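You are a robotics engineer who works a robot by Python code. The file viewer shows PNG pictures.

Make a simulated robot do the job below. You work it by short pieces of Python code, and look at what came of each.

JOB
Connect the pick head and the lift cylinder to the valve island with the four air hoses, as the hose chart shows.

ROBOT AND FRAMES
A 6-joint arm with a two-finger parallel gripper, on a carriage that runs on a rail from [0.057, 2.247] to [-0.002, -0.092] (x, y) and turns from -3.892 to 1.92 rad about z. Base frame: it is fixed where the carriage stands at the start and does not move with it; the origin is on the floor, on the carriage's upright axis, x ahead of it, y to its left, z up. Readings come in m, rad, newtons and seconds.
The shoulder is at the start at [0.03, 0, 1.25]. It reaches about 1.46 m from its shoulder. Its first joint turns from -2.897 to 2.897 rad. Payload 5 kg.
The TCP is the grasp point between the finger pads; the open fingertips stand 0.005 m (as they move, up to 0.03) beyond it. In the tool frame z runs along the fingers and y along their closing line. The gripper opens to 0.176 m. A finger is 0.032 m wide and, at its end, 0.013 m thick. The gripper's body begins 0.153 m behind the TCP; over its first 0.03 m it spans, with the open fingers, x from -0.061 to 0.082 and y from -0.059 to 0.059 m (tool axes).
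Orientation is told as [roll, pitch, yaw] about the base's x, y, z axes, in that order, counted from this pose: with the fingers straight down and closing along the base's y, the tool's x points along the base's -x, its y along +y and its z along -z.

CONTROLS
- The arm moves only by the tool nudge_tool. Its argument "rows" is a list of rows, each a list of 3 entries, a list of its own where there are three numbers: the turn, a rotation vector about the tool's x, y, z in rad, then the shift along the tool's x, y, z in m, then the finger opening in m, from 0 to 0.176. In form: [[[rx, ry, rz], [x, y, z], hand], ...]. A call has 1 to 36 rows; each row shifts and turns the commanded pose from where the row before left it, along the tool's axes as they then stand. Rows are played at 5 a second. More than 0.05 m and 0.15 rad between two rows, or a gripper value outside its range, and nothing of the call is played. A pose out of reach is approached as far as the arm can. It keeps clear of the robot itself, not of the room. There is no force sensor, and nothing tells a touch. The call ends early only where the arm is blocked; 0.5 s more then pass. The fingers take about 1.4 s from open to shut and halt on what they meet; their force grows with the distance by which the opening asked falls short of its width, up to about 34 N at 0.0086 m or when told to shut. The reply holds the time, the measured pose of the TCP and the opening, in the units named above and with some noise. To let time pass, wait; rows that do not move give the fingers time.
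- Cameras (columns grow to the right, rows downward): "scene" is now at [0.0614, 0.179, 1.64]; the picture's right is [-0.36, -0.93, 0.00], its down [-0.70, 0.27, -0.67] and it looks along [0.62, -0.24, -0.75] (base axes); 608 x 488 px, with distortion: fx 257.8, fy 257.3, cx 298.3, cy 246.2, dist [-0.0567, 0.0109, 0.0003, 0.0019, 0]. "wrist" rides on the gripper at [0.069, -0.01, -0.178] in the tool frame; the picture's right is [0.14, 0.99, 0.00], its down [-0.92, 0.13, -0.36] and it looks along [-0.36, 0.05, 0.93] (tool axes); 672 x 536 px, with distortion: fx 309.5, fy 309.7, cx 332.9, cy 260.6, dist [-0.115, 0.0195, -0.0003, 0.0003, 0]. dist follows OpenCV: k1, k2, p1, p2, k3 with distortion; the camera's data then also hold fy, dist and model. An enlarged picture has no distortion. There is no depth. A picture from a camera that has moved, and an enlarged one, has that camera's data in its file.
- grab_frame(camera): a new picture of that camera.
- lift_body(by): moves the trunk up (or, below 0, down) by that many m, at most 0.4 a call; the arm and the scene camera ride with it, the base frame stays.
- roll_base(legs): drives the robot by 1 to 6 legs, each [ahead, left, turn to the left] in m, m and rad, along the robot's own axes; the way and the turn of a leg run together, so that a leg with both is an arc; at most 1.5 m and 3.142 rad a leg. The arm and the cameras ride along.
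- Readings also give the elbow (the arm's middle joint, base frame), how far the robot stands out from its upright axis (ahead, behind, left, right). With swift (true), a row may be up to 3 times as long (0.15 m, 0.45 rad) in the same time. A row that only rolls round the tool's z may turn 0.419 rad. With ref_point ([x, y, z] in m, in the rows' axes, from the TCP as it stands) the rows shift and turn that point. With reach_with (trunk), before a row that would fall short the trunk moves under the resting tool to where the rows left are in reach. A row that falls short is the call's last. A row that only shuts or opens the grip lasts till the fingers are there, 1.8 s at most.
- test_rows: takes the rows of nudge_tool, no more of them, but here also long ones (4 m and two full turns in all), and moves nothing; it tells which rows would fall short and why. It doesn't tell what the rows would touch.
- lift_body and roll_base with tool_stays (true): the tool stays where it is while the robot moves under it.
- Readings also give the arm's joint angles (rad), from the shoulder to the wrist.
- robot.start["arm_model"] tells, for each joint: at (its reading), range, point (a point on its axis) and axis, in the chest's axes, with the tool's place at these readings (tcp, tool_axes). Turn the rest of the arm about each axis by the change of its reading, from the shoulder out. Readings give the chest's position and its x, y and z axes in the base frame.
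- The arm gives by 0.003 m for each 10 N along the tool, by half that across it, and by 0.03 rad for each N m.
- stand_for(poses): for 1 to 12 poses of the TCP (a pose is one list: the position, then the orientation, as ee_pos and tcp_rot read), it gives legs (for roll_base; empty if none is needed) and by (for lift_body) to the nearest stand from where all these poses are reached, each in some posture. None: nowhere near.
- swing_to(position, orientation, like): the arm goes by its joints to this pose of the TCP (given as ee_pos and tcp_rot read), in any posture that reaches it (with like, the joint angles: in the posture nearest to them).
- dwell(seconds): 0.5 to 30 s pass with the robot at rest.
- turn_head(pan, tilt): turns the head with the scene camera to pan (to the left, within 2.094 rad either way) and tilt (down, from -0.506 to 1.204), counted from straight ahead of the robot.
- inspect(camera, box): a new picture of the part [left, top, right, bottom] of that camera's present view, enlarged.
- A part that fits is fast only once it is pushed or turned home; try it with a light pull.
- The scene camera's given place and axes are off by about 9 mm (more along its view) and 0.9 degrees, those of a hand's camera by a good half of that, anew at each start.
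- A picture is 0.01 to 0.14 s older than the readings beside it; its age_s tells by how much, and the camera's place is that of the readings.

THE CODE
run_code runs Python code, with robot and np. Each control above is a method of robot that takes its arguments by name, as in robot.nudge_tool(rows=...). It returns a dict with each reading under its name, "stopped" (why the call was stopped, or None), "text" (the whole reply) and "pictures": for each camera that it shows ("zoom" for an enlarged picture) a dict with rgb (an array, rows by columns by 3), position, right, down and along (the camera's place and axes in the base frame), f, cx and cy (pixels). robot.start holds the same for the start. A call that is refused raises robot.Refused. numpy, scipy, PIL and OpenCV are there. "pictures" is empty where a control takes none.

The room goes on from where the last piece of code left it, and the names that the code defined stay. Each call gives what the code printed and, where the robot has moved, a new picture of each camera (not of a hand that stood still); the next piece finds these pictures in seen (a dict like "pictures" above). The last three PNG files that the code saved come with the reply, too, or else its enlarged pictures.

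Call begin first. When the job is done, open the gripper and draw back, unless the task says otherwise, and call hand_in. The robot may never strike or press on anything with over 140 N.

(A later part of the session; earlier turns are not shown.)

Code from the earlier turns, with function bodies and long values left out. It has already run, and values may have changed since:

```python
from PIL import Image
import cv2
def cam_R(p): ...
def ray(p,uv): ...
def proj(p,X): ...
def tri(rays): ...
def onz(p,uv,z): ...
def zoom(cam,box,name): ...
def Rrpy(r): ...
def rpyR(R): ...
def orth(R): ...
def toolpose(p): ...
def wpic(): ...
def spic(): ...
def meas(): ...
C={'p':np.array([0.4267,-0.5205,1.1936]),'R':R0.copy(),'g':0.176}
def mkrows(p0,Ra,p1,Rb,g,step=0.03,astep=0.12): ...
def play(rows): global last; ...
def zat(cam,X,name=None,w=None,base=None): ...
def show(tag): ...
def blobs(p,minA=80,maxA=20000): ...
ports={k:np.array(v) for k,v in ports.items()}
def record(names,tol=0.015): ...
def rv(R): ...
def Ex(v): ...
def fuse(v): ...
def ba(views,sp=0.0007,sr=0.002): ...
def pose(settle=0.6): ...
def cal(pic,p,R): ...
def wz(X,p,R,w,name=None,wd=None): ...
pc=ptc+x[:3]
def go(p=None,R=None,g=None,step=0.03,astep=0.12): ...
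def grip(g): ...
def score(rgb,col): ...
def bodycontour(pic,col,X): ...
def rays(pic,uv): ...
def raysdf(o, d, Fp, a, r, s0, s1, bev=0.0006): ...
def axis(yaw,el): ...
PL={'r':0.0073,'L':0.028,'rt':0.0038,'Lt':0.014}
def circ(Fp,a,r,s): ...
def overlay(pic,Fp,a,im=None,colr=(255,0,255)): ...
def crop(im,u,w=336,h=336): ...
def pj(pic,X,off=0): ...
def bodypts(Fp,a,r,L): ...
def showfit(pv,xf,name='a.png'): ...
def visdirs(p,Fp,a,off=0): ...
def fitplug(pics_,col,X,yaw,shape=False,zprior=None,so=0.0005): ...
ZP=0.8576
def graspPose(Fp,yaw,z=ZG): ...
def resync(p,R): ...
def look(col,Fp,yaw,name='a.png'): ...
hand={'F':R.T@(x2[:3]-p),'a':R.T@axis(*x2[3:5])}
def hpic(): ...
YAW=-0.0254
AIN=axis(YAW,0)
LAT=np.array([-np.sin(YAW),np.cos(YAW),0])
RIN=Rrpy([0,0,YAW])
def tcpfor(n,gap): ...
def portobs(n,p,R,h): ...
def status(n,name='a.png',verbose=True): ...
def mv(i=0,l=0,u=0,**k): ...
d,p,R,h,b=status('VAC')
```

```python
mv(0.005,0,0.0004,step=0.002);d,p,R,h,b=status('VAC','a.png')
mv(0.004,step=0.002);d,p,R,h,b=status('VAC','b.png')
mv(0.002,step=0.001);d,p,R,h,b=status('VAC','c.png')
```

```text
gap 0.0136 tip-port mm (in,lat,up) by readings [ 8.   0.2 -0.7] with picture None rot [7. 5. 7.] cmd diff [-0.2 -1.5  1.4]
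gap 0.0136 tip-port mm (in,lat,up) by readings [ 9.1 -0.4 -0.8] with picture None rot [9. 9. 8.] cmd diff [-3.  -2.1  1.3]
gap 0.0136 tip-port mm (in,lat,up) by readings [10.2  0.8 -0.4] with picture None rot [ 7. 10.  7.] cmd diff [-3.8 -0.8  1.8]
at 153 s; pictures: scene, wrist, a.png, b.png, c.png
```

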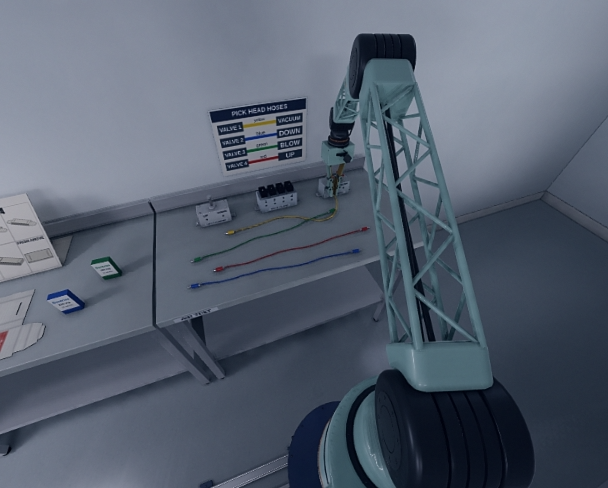

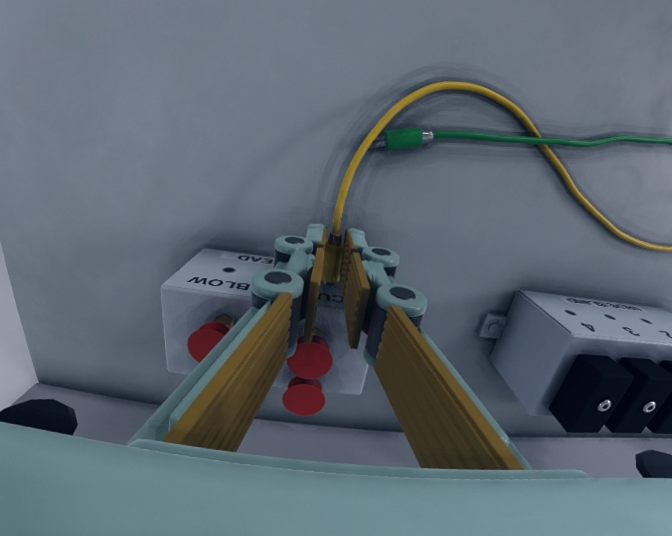

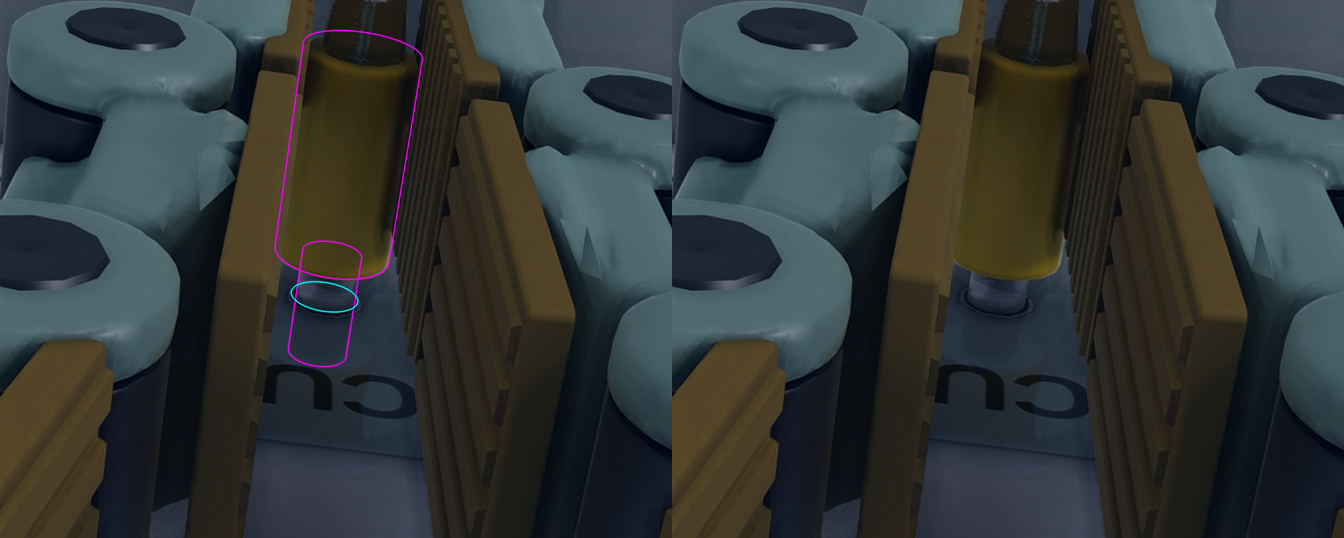

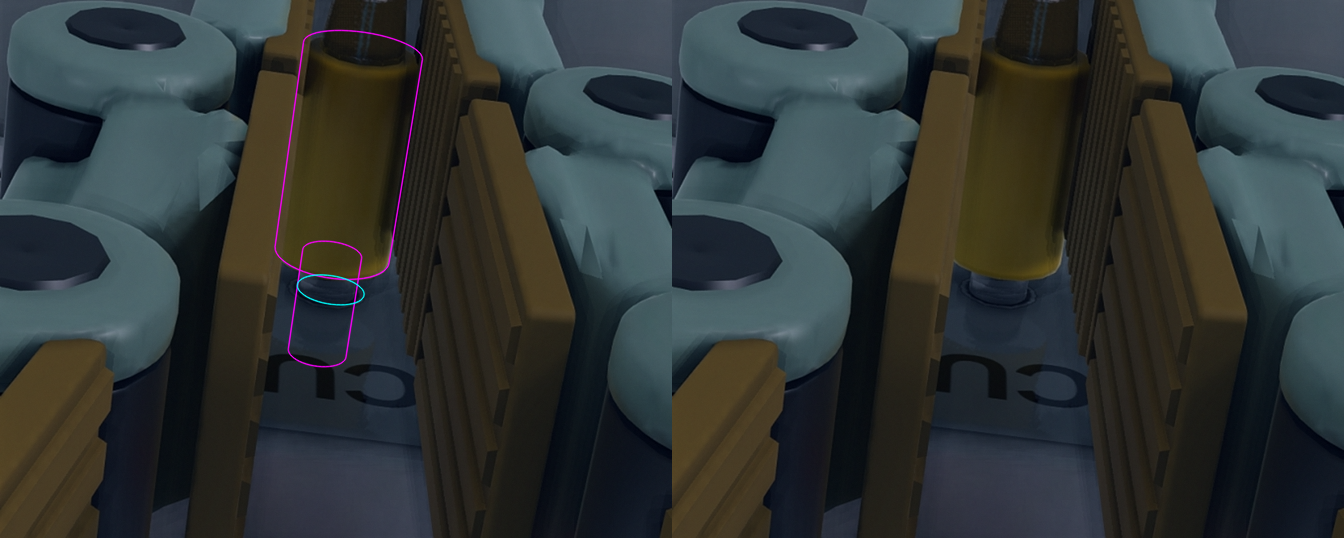

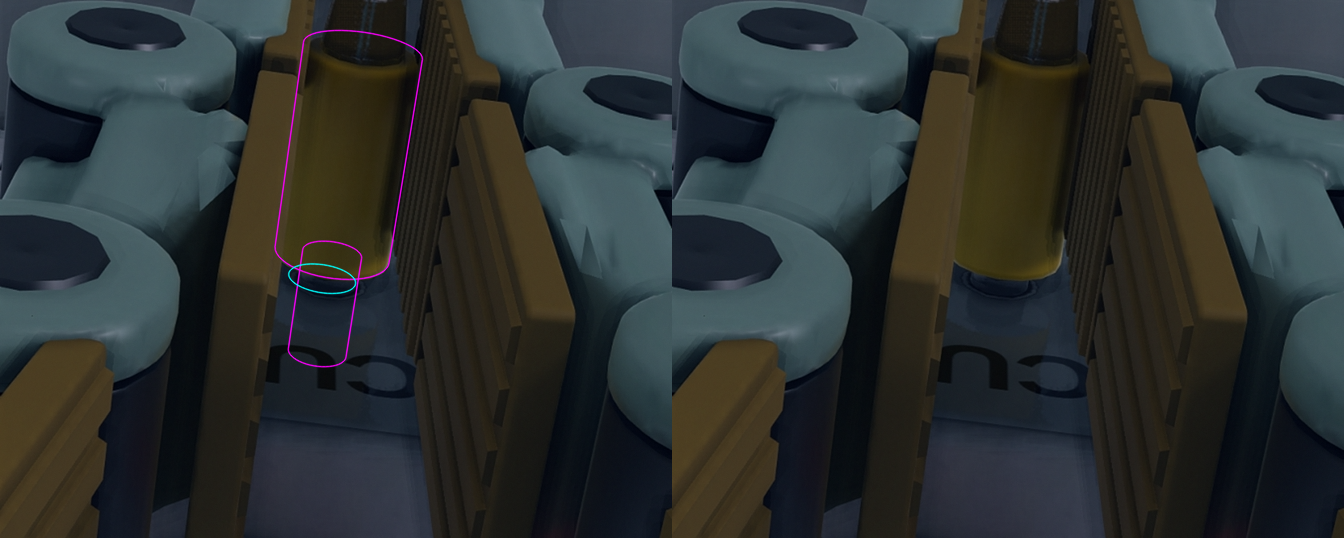

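```python
mv(0.002,step=0.001);d,p,R,h,b=status('VAC','a.png')
mv(0.002,step=0.001);d,p,R,h,b=status('VAC','b.png')
```

```text
gap 0.0136 tip-port mm (in,lat,up) by readings [13.1  0.8 -1. ] with picture None rot [8. 9. 9.] cmd diff [-2.9 -1.   1.2]
gap 0.0136 tip-port mm (in,lat,up) by readings [14.1  0.4 -0.5] with picture None rot [ 8. 13.  5.] cmd diff [-3.9 -1.3  1.7]
at 156 s; pictures: scene, wrist, a.png, b.png
```

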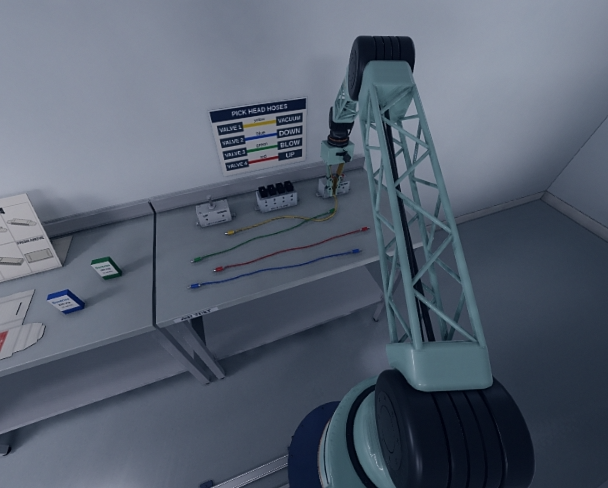

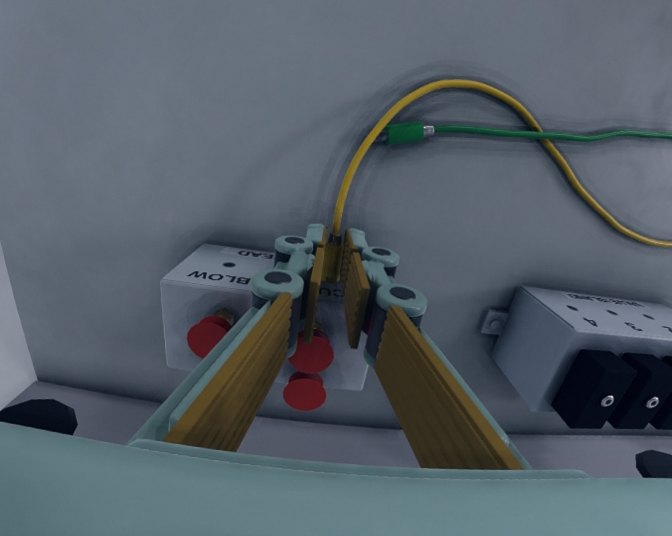

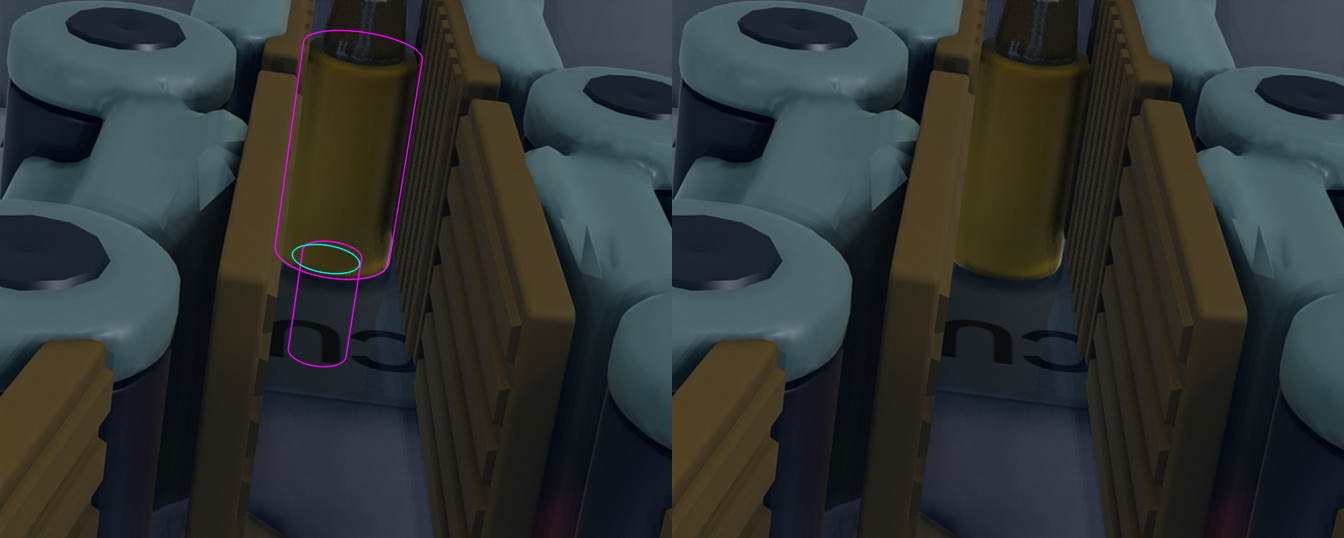

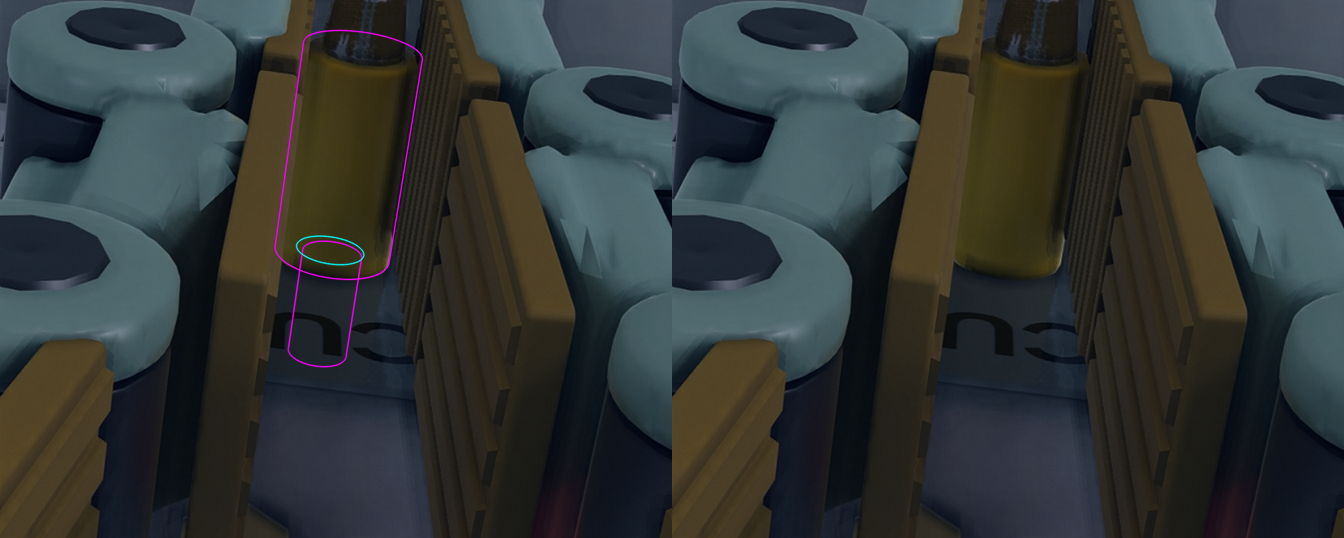

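```python
def shift(h0,h1,box=(280,295,400,385)):
    l,t,r,b=box;g0=cv2.cvtColor(h0['rgb'],cv2.COLOR_RGB2GRAY);g1=cv2.cvtColor(h1['rgb'],cv2.COLOR_RGB2GRAY)
    m=cv2.matchTemplate(g1[t-40:b+100,l-25:r+25],g0[t:b,l:r],cv2.TM_CCOEFF_NORMED);_,v,_,loc=cv2.minMaxLoc(m)
    return loc[0]-25,loc[1]-40,round(v,2)
href=h
mv(0.0015,step=0.001);d,p,R,h,b=status('VAC','a.png');print(shift(href,h))
mv(-0.0055,step=0.002);d,p,R,h,b=status('VAC',None);print(shift(href,h))
mv(-0.0015,step=0.001);d,p,R,h,b=status('VAC',None);print(shift(href,h))
mv(-0.001,step=0.001);d,p,R,h,b=status('VAC','b.png');print(shift(href,h))
```

```text
gap 0.0136 tip-port mm (in,lat,up) by readings [14.1  0.4 -0.5] with picture None rot [ 9. 13.  5.] cmd diff [-5.4 -1.2  1.7]
(0, 0, 0.99)
gap 0.0136 tip-port mm (in,lat,up) by readings [13.3  0.6 -1. ] with picture None rot [4. 4. 5.] cmd diff [-0.8 -1.   0.9]
(-1, 1, 0.98)
gap 0.0136 tip-port mm (in,lat,up) by readings [14.   0.3 -0.9] with picture None rot [ 7. -1.  5.] cmd diff [ 1.2 -1.5  0.9]
(-1, 3, 0.97)
gap 0.0136 tip-port mm (in,lat,up) by readings [14.   0.2 -0.9] with picture None rot [ 7. -2.  5.] cmd diff [ 2.2 -1.6  0.9]
(-1, 3, 0.97)
at 160 s; pictures: scene, wrist, a.png, b.png
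```

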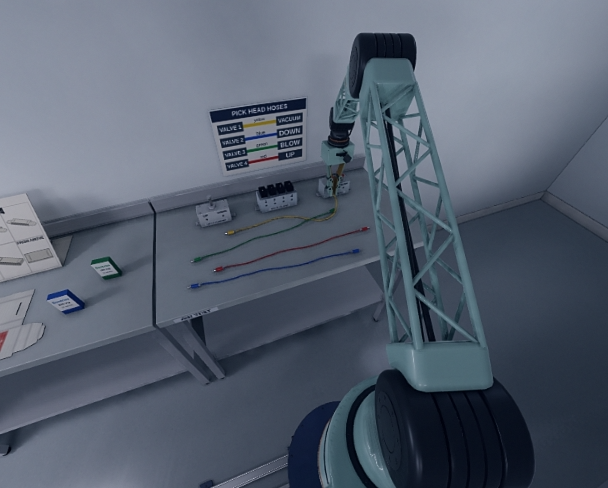

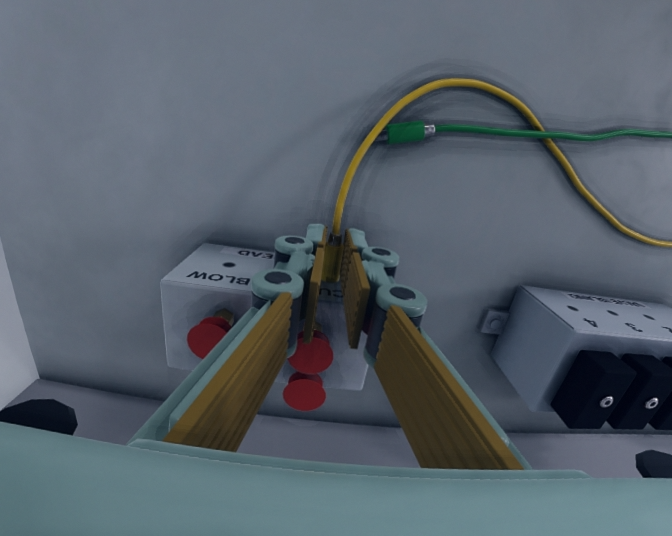

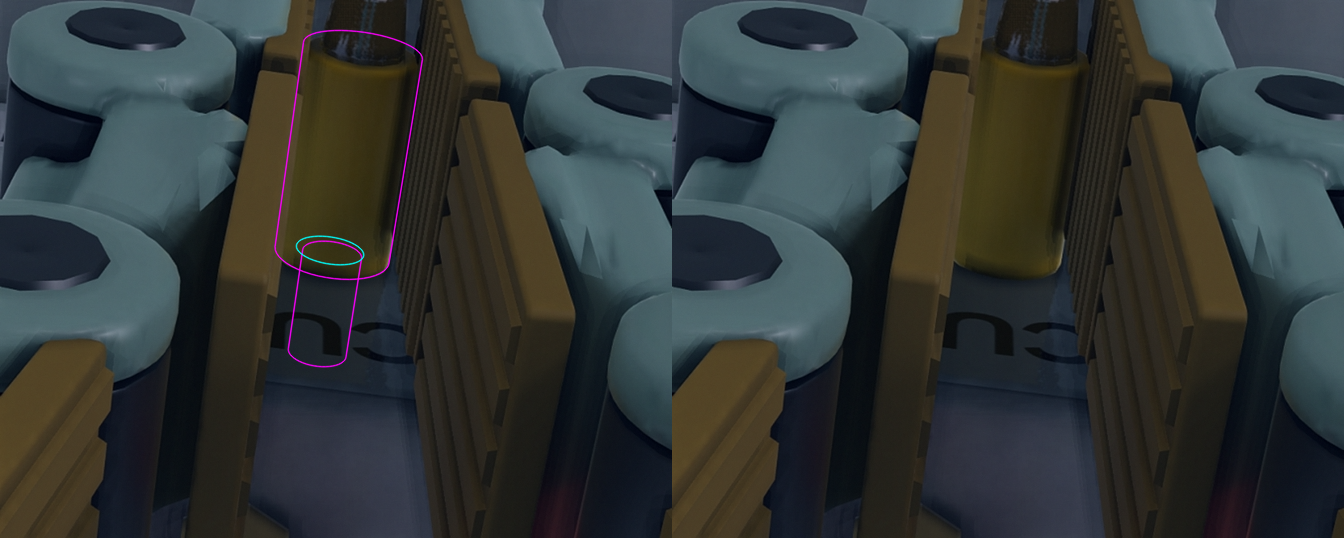

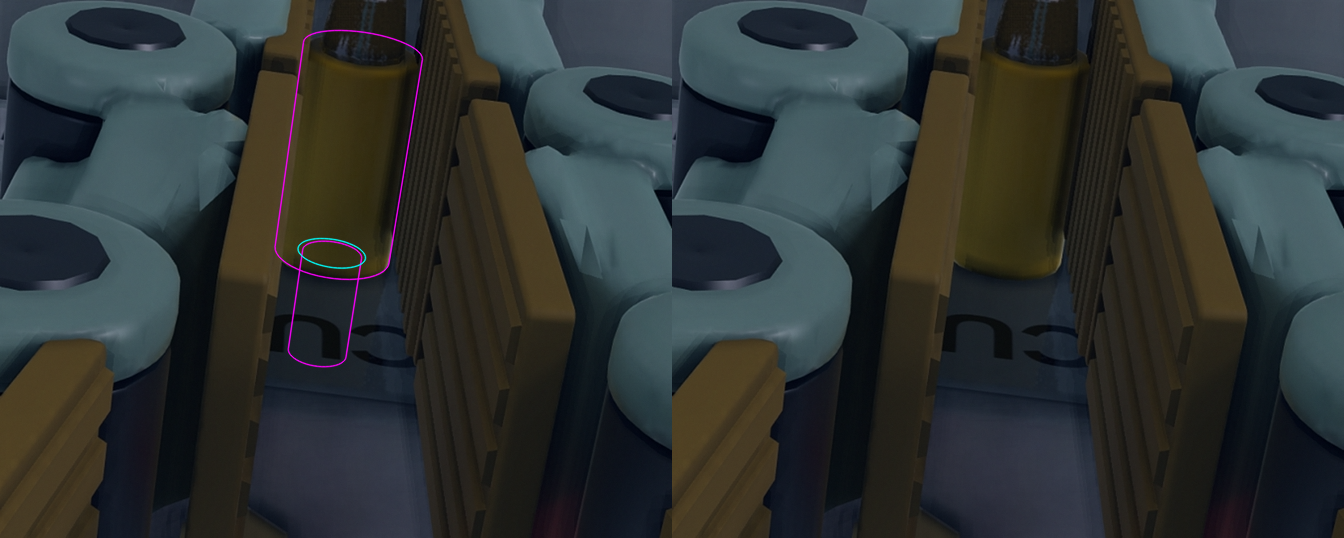

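```python
mv(0.003,step=0.001)
grip(0.024);robot.dwell(seconds=0.5)
mv(-0.004,0,0.02,step=0.008);mv(-0.02,0,0.05,step=0.015)
p,R,w,r=pose();z=wz(ports['VAC']-AIN*0.015,p,R,w)
Image.fromarray(overlay(z,ports['VAC'],AIN)).save('a.png')
go([0.82,-0.08,1.08],RIN,g=0.176)
p,R,w,r=pose();top=cal(w,p,R)
```

```text
at 169 s; pictures: scene, wrist, a.png
```

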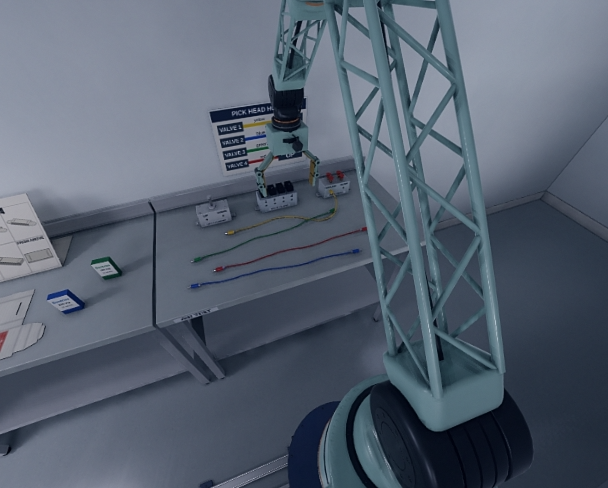

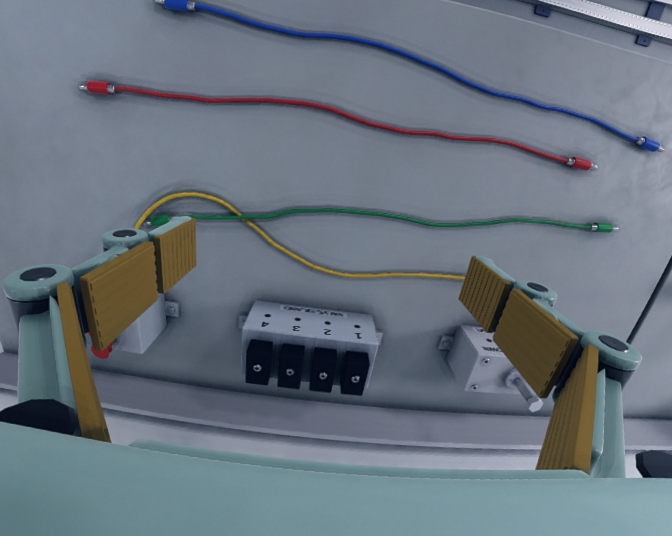

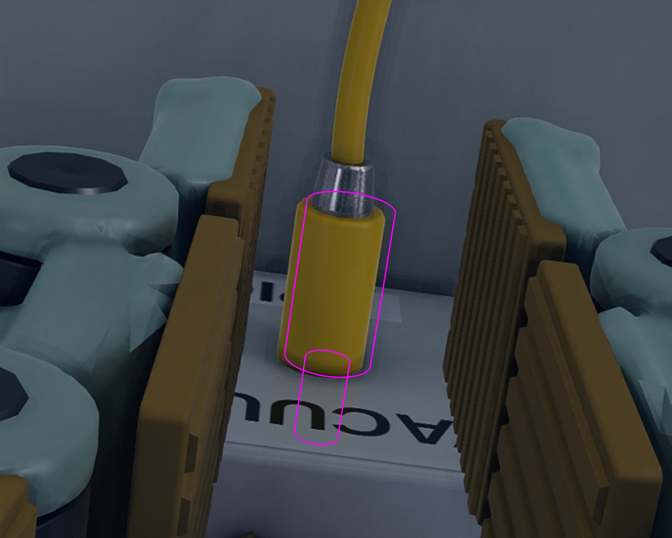

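```python
s=spic()
zz=zat('scene',[0.885,-0.3,0.857],'b.png')
X=np.array([0.878,-0.307,ZP]);yaw=-1.45
gp,gR=graspPose(X+axis(yaw,0)*0.013,yaw,0.95)
go(gp+[0,0,0.07],gR,g=0.05);go(gp,step=0.02)
p,R,w,r=pose();top=cal(w,p,R)
```

```text
at 173 s; pictures: scene, wrist, b.png
```

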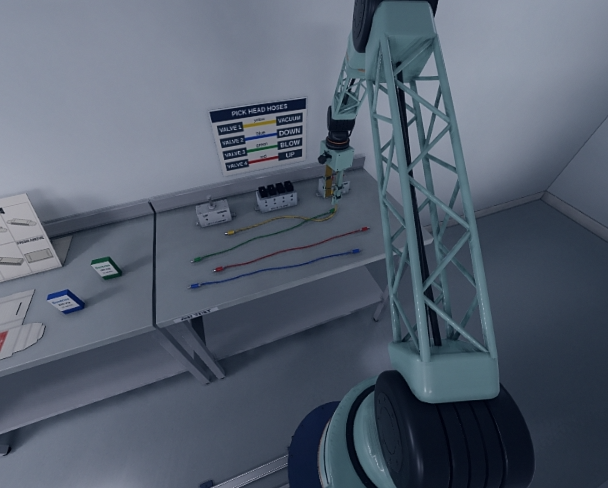

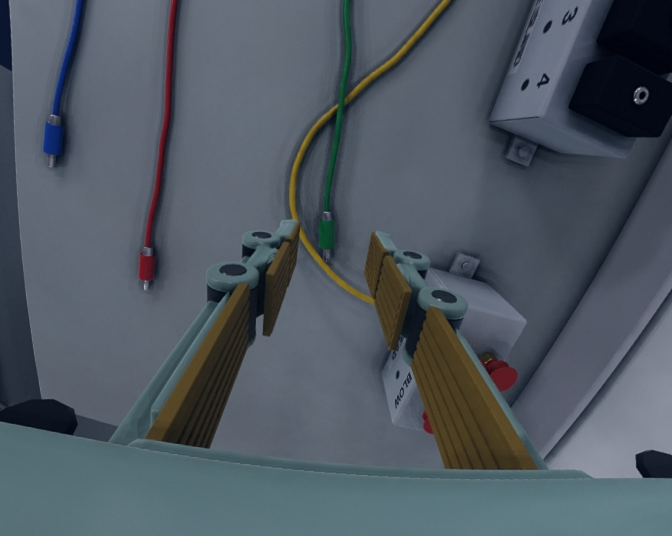

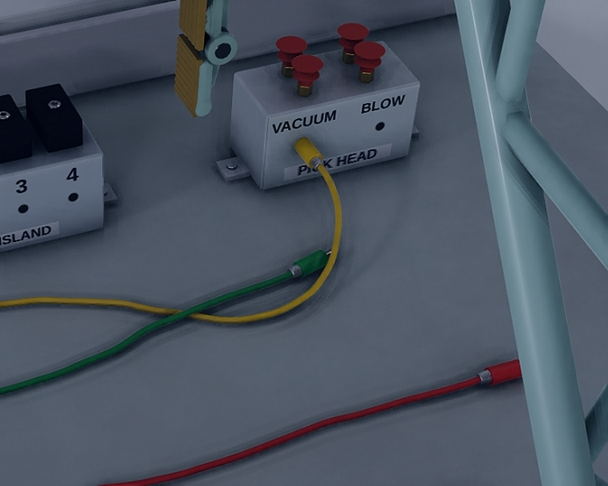

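```python
X=onz(top,(326,236),ZP);print(X)
x1,p,R,z=look('green',X+axis(-1.45,0)*0.013,-1.45)
zA=wz(X,p,R,wpic(),wd=150)
go(C['p']+[-0.05,0,0]);p,R,w,r=pose();zB=wz(X,p,R,w,wd=150)
xx=fitplug([zA,zB],'green',X,x1[3])
def hosepts(pic,col):
    sc,th=score(pic['rgb'],col);m=sc>th*1.5
    from scipy.ndimage import distance_transform_edt as edt
    return m
Image.fromarray(np.hstack([zA['rgb'],zB['rgb']])).save('a.png')
```

```text
[ 0.874  -0.3107  0.8576]
front [ 0.8772 -0.321   0.8577] yaw -1.318 el -0.005 r,L [0.007  0.0261] rms px 0.4214473012887904
tool [ 0.8763 -0.2989  0.9516] cmd diff [-0.6 -0.8  1.6] plug in tool [-22.1  -2.3  93.9] [-0.9911  0.1331  0.0048]
Traceback (most recent call last):
  File "code32", line 6, in <module>
    xx=fitplug([zA,zB],'green',X,x1[3])
  File "code19", line 12, in fitplug
    cs=[bodycontour(p,col,X) for p in pics_];n=len(pics_)
        ~~~~~~~~~~~^^^^^^^^^
  File "code17", line 14, in bodycontour
    i=1+np.argmin(np.linalg.norm(ce[1:]-u,axis=1))
        ~~~~~~~~~^^^^^^^^^^^^^^^^^^^^^^^^^^^^^^^^^
ValueError: attempt to get argmin of an empty sequence
at 175 s; pictures: scene, wrist, a.png
```

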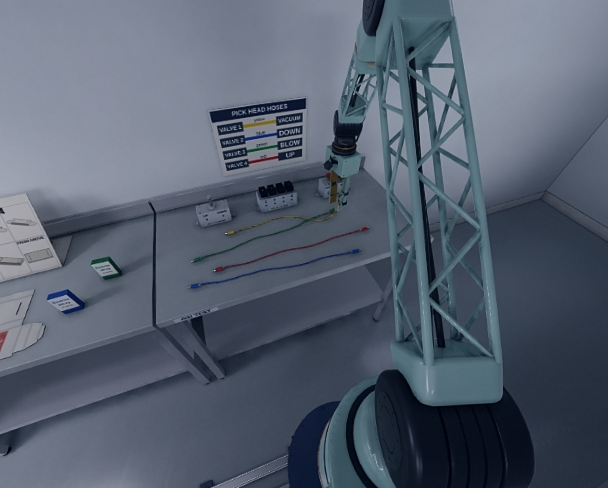

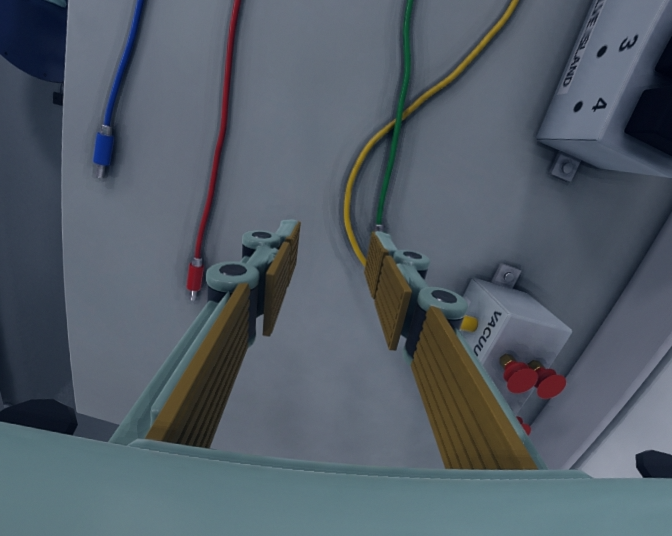

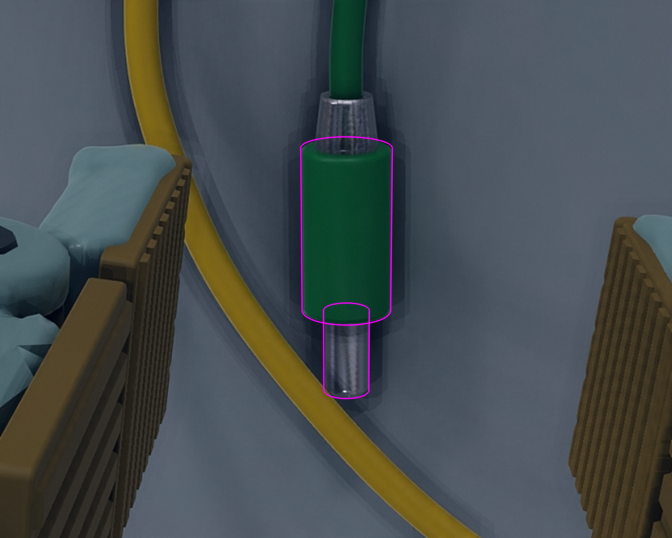

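```python
gp,gR=graspPose(x1[:3],x1[3],0.905)
a=axis(x1[3],0)
go(gp-a*0.025+[0,0,0.03],gR,g=0.025)
go(gp-a*0.025,step=0.015)
p,R,w,r=pose();print(p,(p-C['p'])*1000)
go(gp-a*0.025-[0,0,0.023],step=0.008)
p,R,w,r=pose();print(p,(p-C['p'])*1000)
Image.fromarray(wz(x1[:3]-a*0.03,p,R,w,wd=150)['rgb']).save('b.png')
go(gp-[0,0,0.023],step=0.006)
x2,p,R,z=look('green',x1[:3],x1[3])
```

```text
[ 0.8652 -0.2771  0.9074] [-0.2136 -1.631   2.4148]
[ 0.8645 -0.2783  0.884 ] [-0.9459 -2.8541  1.987 ]
front [ 0.8718 -0.3222  0.8566] yaw -1.319 el -0.008 r,L [0.007  0.0261] rms px 0.6273050044218
tool [ 0.871  -0.3005  0.8844] cmd diff [-0.6 -0.9  2.4] plug in tool [-21.2  -4.6  27.8] [-1.      0.0022  0.0077]
at 181 s; pictures: scene, wrist, b.png, a.png
```

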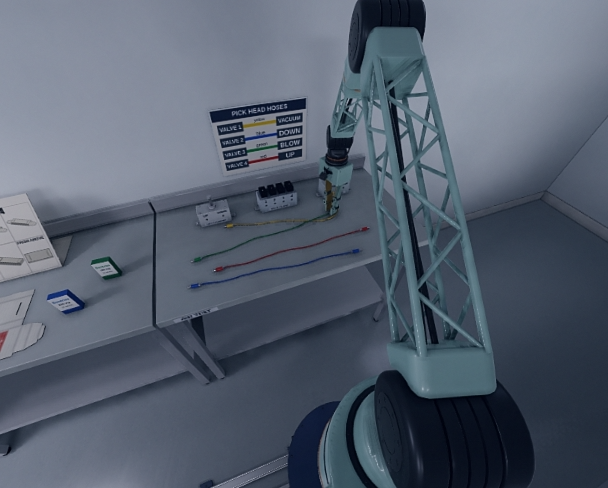

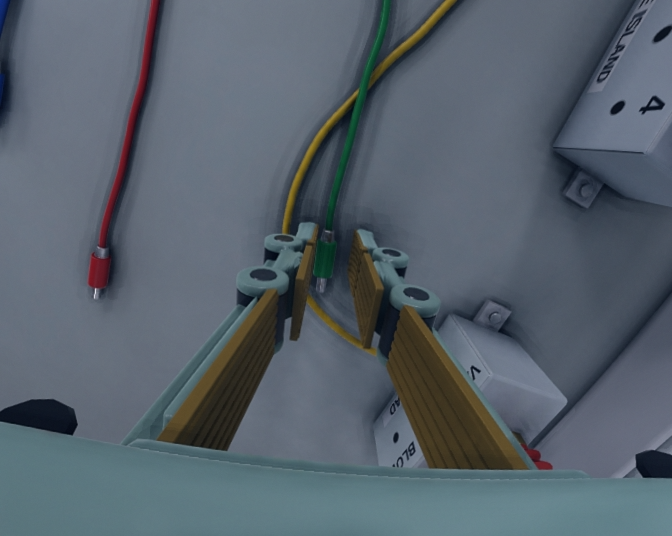

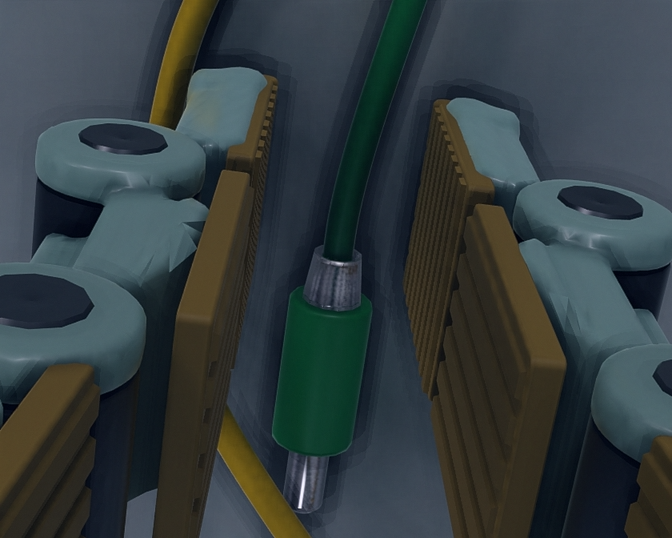

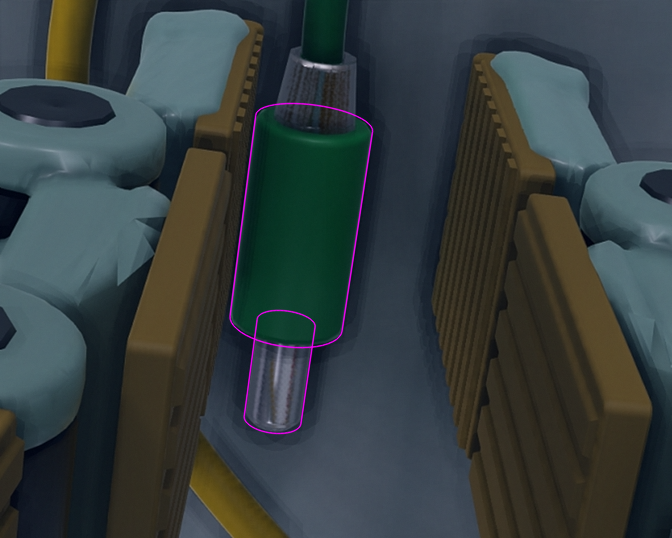

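```python
go(C['p']+C['R']@np.array([0.0005,-0.003,0.0042]),step=0.003)
x2,p,R,z=look('green',x2[:3],x2[3],'b.png')
def closeon(x2,p,R):
    pre=R.T@(x2[:3]-p)
    grip(0.019);grip(0.0);p2,R2,w,r=pose();print('closed',p2,r['finger_gap'])
    h0=hpic()
    # height from the table, along the ray of the fit
    zt=(p[2]+p2[2])/2-ZP
    Ft=pc+(pre-pc)*(zt-pc[2])/(pre[2]-pc[2])
    hand['F']=np.array([Ft[0],0.0004,zt]);hand['a']=np.array([-1.,0,0]);print('hand',hand['F'])
    return h0
h0=closeon(x2,p,R)
go(C['p']+C['R']@np.array([0.012,0.004,-0.008]),step=0.006);go(C['p']+C['R']@np.array([0.008,0,-0.02]),step=0.008)
p,R,w,r=pose();h1=hpic()
Image.fromarray(np.hstack([overlay(h0,hand['F'],hand['a']),overlay(h1,hand['F'],hand['a'])])).save('a.png')
```

```text
front [ 0.8724 -0.3237  0.8571] yaw -1.319 el -0.010 r,L [0.007  0.0261] rms px 0.40374150647802765
tool [ 0.8697 -0.3009  0.8815] cmd diff [ 1.1 -0.9  3.7] plug in tool [-22.8  -3.   24.5] [-0.9999  0.002   0.0112]
closed [ 0.8692 -0.3011  0.8813] 0.014
hand [-0.0225  0.0004  0.0238]
at 187 s; pictures: scene, wrist, b.png, a.png
```

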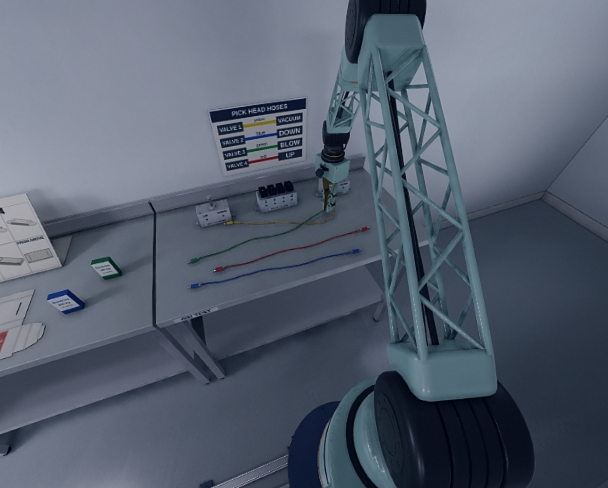

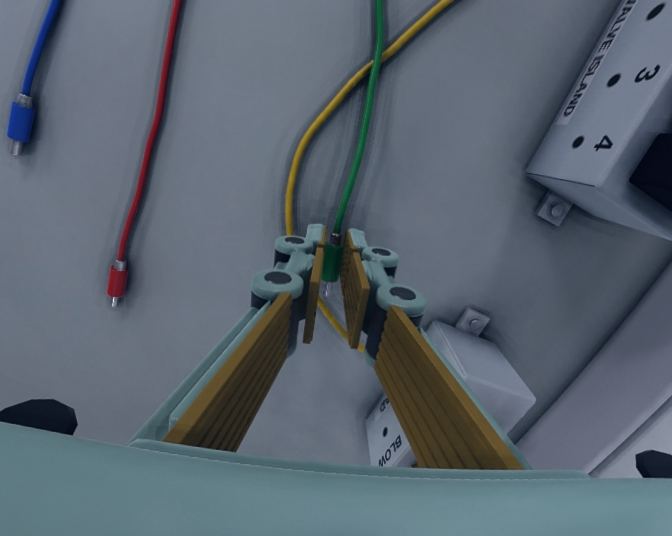

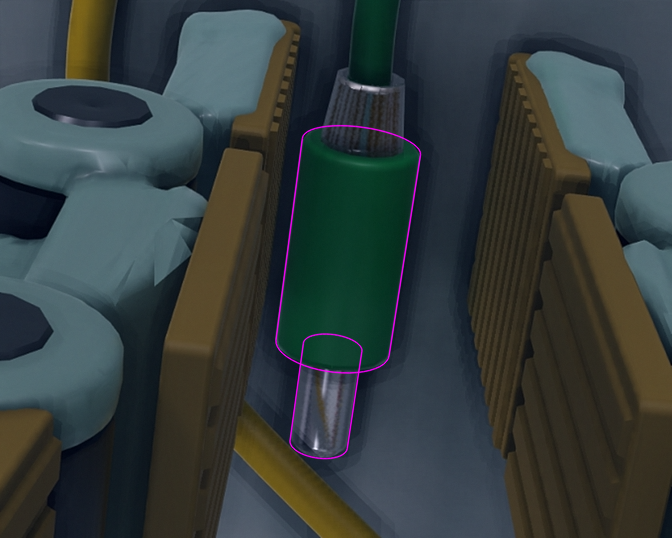

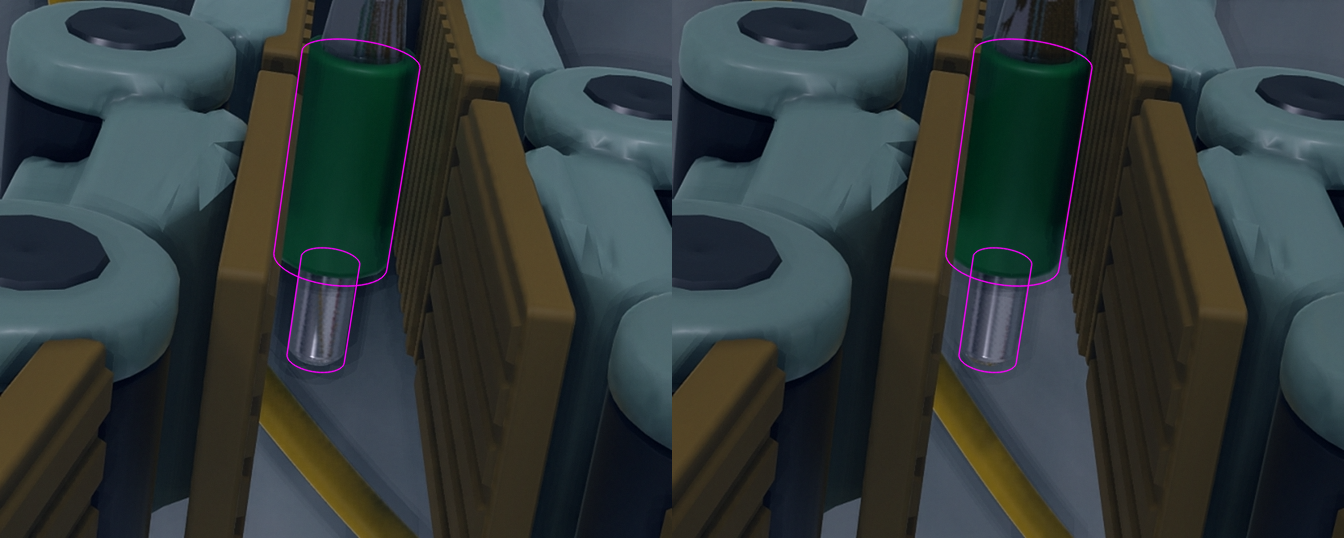

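```python
from scipy.ndimage import map_coordinates
def refit(h,col,rng=0.004):
    sc,th=score(h['rgb'],col);t=np.linspace(-0.7,0.7,25);best=[]
    for dx in np.arange(-rng,rng,0.00005):
        Fp=hand['F']+[dx,0,0];P=Fp+0.0069*np.c_[0*t,np.sin(t),-np.cos(t)]
        u=pj(h,P);f=lambda o:map_coordinates(sc,[u[:,1]+o,u[:,0]],order=1).mean()
        best.append((f(-2)-f(2),dx))
    v,dx=max(best);print('refit dx mm %.2f (%.2f)'%(dx*1000,v));hand['F']=hand['F']+[dx,0,0];return dx
refit(h1,'green')
go([C['p'][0]-0.01,C['p'][1],0.945],step=0.015)
go([0.885,-0.39,0.945],Rrpy([0,0,-0.7]),step=0.015,astep=0.08)
go(tcpfor('BLOW',0.03)+[0,0,0.01],RIN,step=0.012,astep=0.08)
go(tcpfor('BLOW',0.014)+[0,0.001,-0.002],step=0.008)
d,p,R,h,b=status('BLOW');refit(h,'green')
```

```text
refit dx mm 1.05 (0.21)
gap 0.014 tip-port mm (in,lat,up) by readings [-13.3  -0.8   1.2] with picture [-13.5  -0.6   1.1] rot [-1. -4. -3.] cmd diff [ 0.6 -1.7  3. ]
refit dx mm -0.00 (0.20)
at 194 s; pictures: scene, wrist, a.png
```

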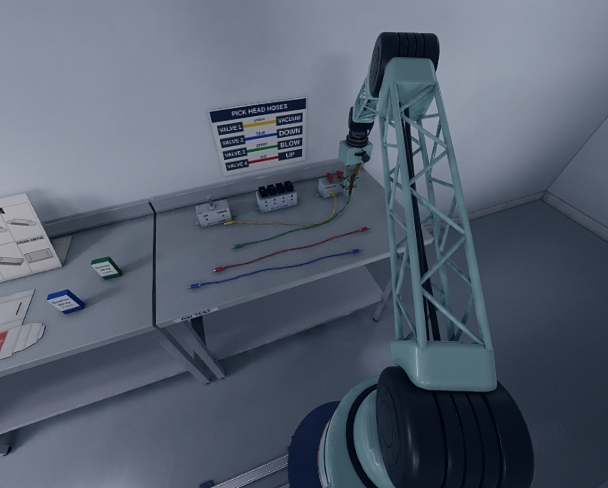

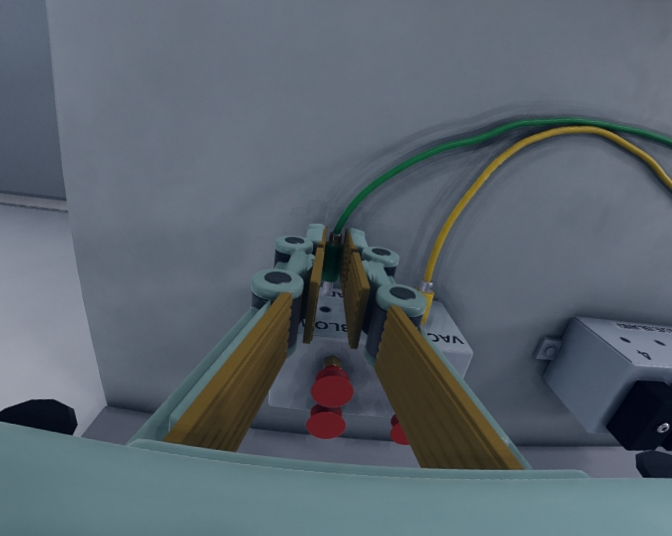

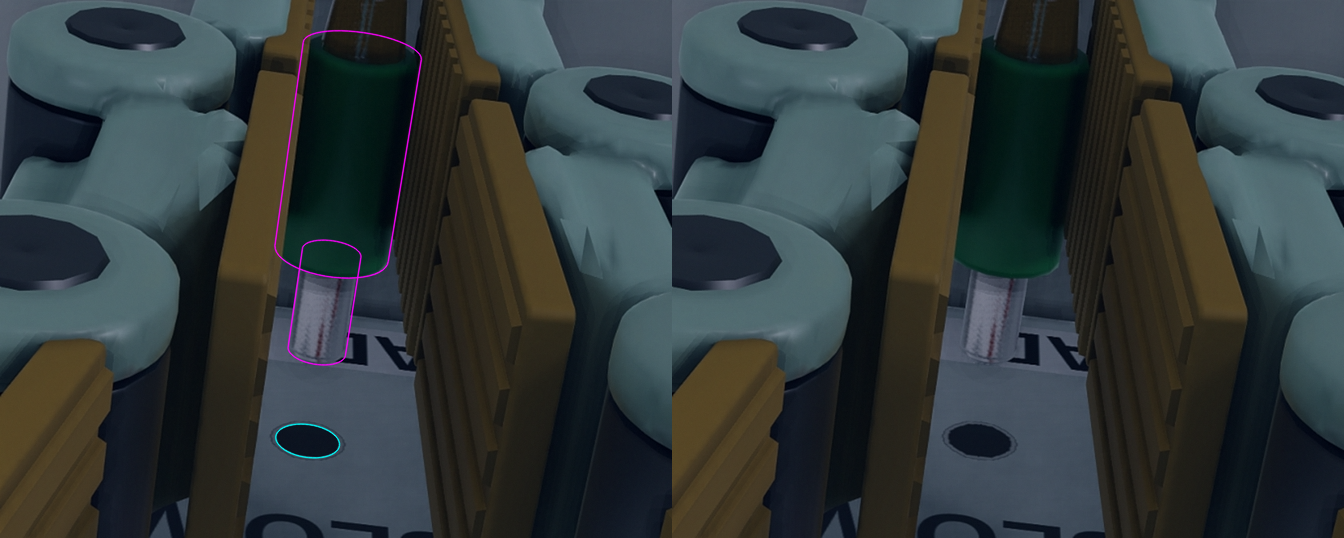

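```python
TG=np.array([0,0.0002,-0.0004])
def enter(n,d):
    mv(-0.007-d[0],TG[1]-d[1],TG[2]-d[2],step=0.004)
    for k in range(3):
        d,p,R,h,b=status(n,'a.png')
        if np.hypot(d[1]-TG[1],d[2]-TG[2])<0.0009: break
        mv(0,0.8*(TG[1]-d[1]),0.8*(TG[2]-d[2]))
    else: d,p,R,h,b=status(n,'a.png')
    mv(0.003-d[0],0.5*(TG[1]-d[1]),0.5*(TG[2]-d[2]),step=0.002)
    return status(n,'b.png')
d,p,R,h,b=enter('BLOW',d)
```

```text
gap 0.014 tip-port mm (in,lat,up) by readings [-6.6  0.3 -1.2] with picture [-7.  -0.3 -1.4] rot [-0. -4. -3.] cmd diff [ 0.8 -1.5  2.2]
gap 0.014 tip-port mm (in,lat,up) by readings [-6.  -0.4 -0.5] with picture [-6.8 -0.3 -0.9] rot [-1. -5. -2.] cmd diff [ 1.3 -2.5  2.1]
gap 0.014 tip-port mm (in,lat,up) by readings [ 3.   0.3 -1.4] with picture None rot [-2. -2. -3.] cmd diff [ 0.7 -2.   0.9]
at 199 s; pictures: scene, wrist, a.png, b.png
```

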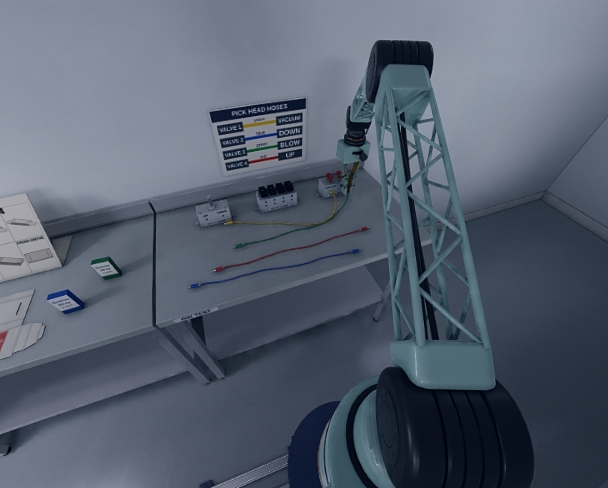

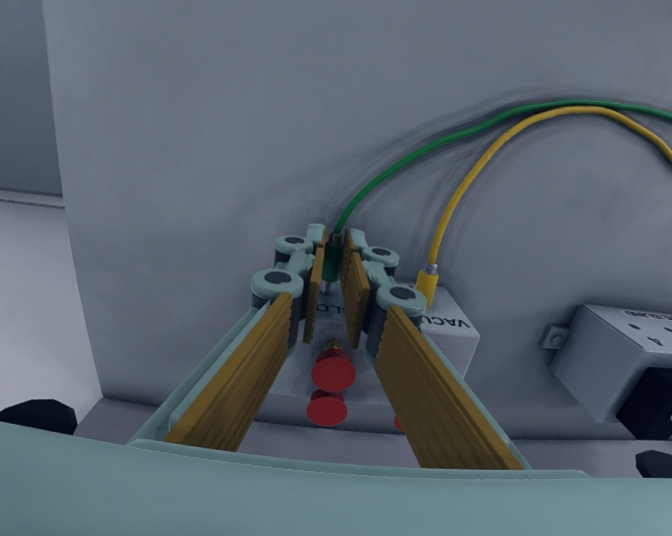

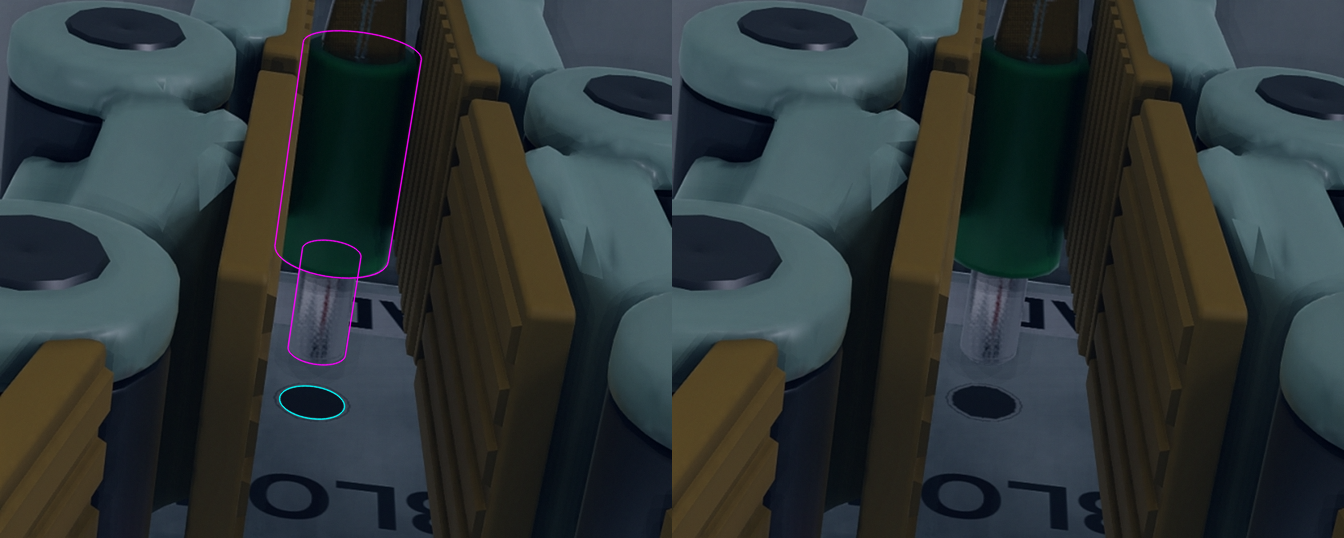

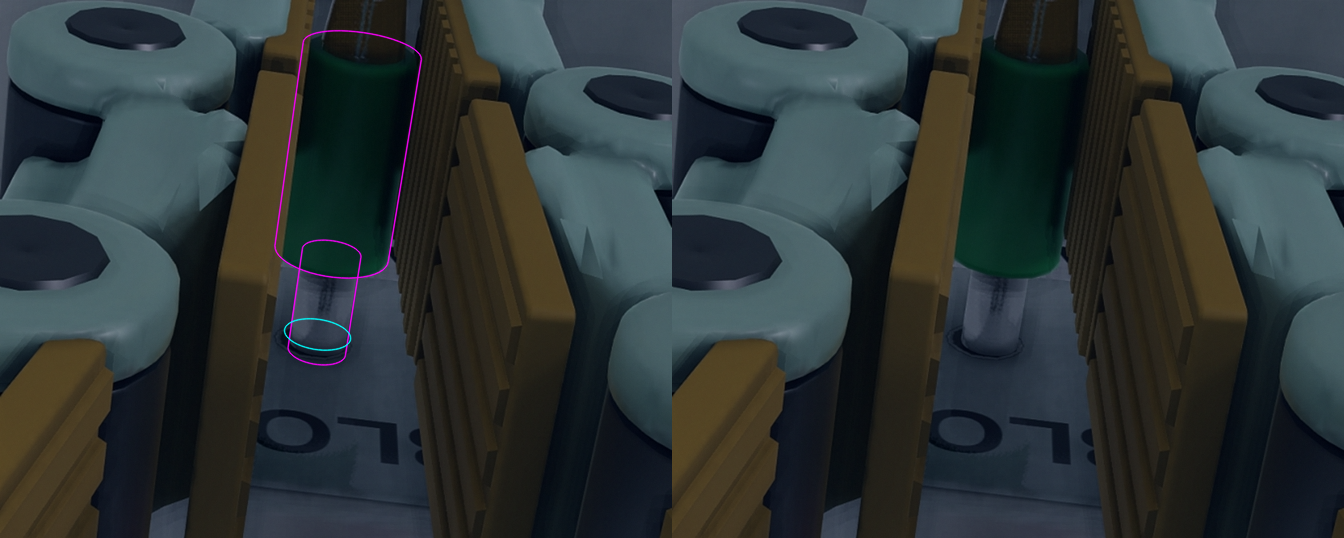

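```python
mv(0.005,-0.0006,0.0005,step=0.002);d,p,R,h,b=status('BLOW','a.png')
mv(0.005,step=0.002);d,p,R,h,b=status('BLOW',None)
mv(0.004,step=0.002);d,p,R,h,b=status('BLOW','b.png')
mv(0.002,step=0.001);d,p,R,h1,b=status('BLOW','c.png');print(shift(h,h1))
```

```text
gap 0.014 tip-port mm (in,lat,up) by readings [ 8.2  0.6 -2.2] with picture None rot [-2. -0. -1.] cmd diff [ 1.  -1.1 -0.3]
gap 0.014 tip-port mm (in,lat,up) by readings [10.2  0.  -2.1] with picture None rot [-0.  3. -2.] cmd diff [-2.  -1.7 -0. ]
gap 0.014 tip-port mm (in,lat,up) by readings [13.9  0.1 -1.7] with picture None rot [-1.  3.  0.] cmd diff [-2.3 -1.7  0.4]
gap 0.0133 tip-port mm (in,lat,up) by readings [13.5 -0.1 -1.8] with picture None rot [0. 7. 0.] cmd diff [-4.6 -1.9  0.4]
(1, -5, 0.98)
at 204 s; pictures: scene, wrist, a.png, b.png, c.png
```

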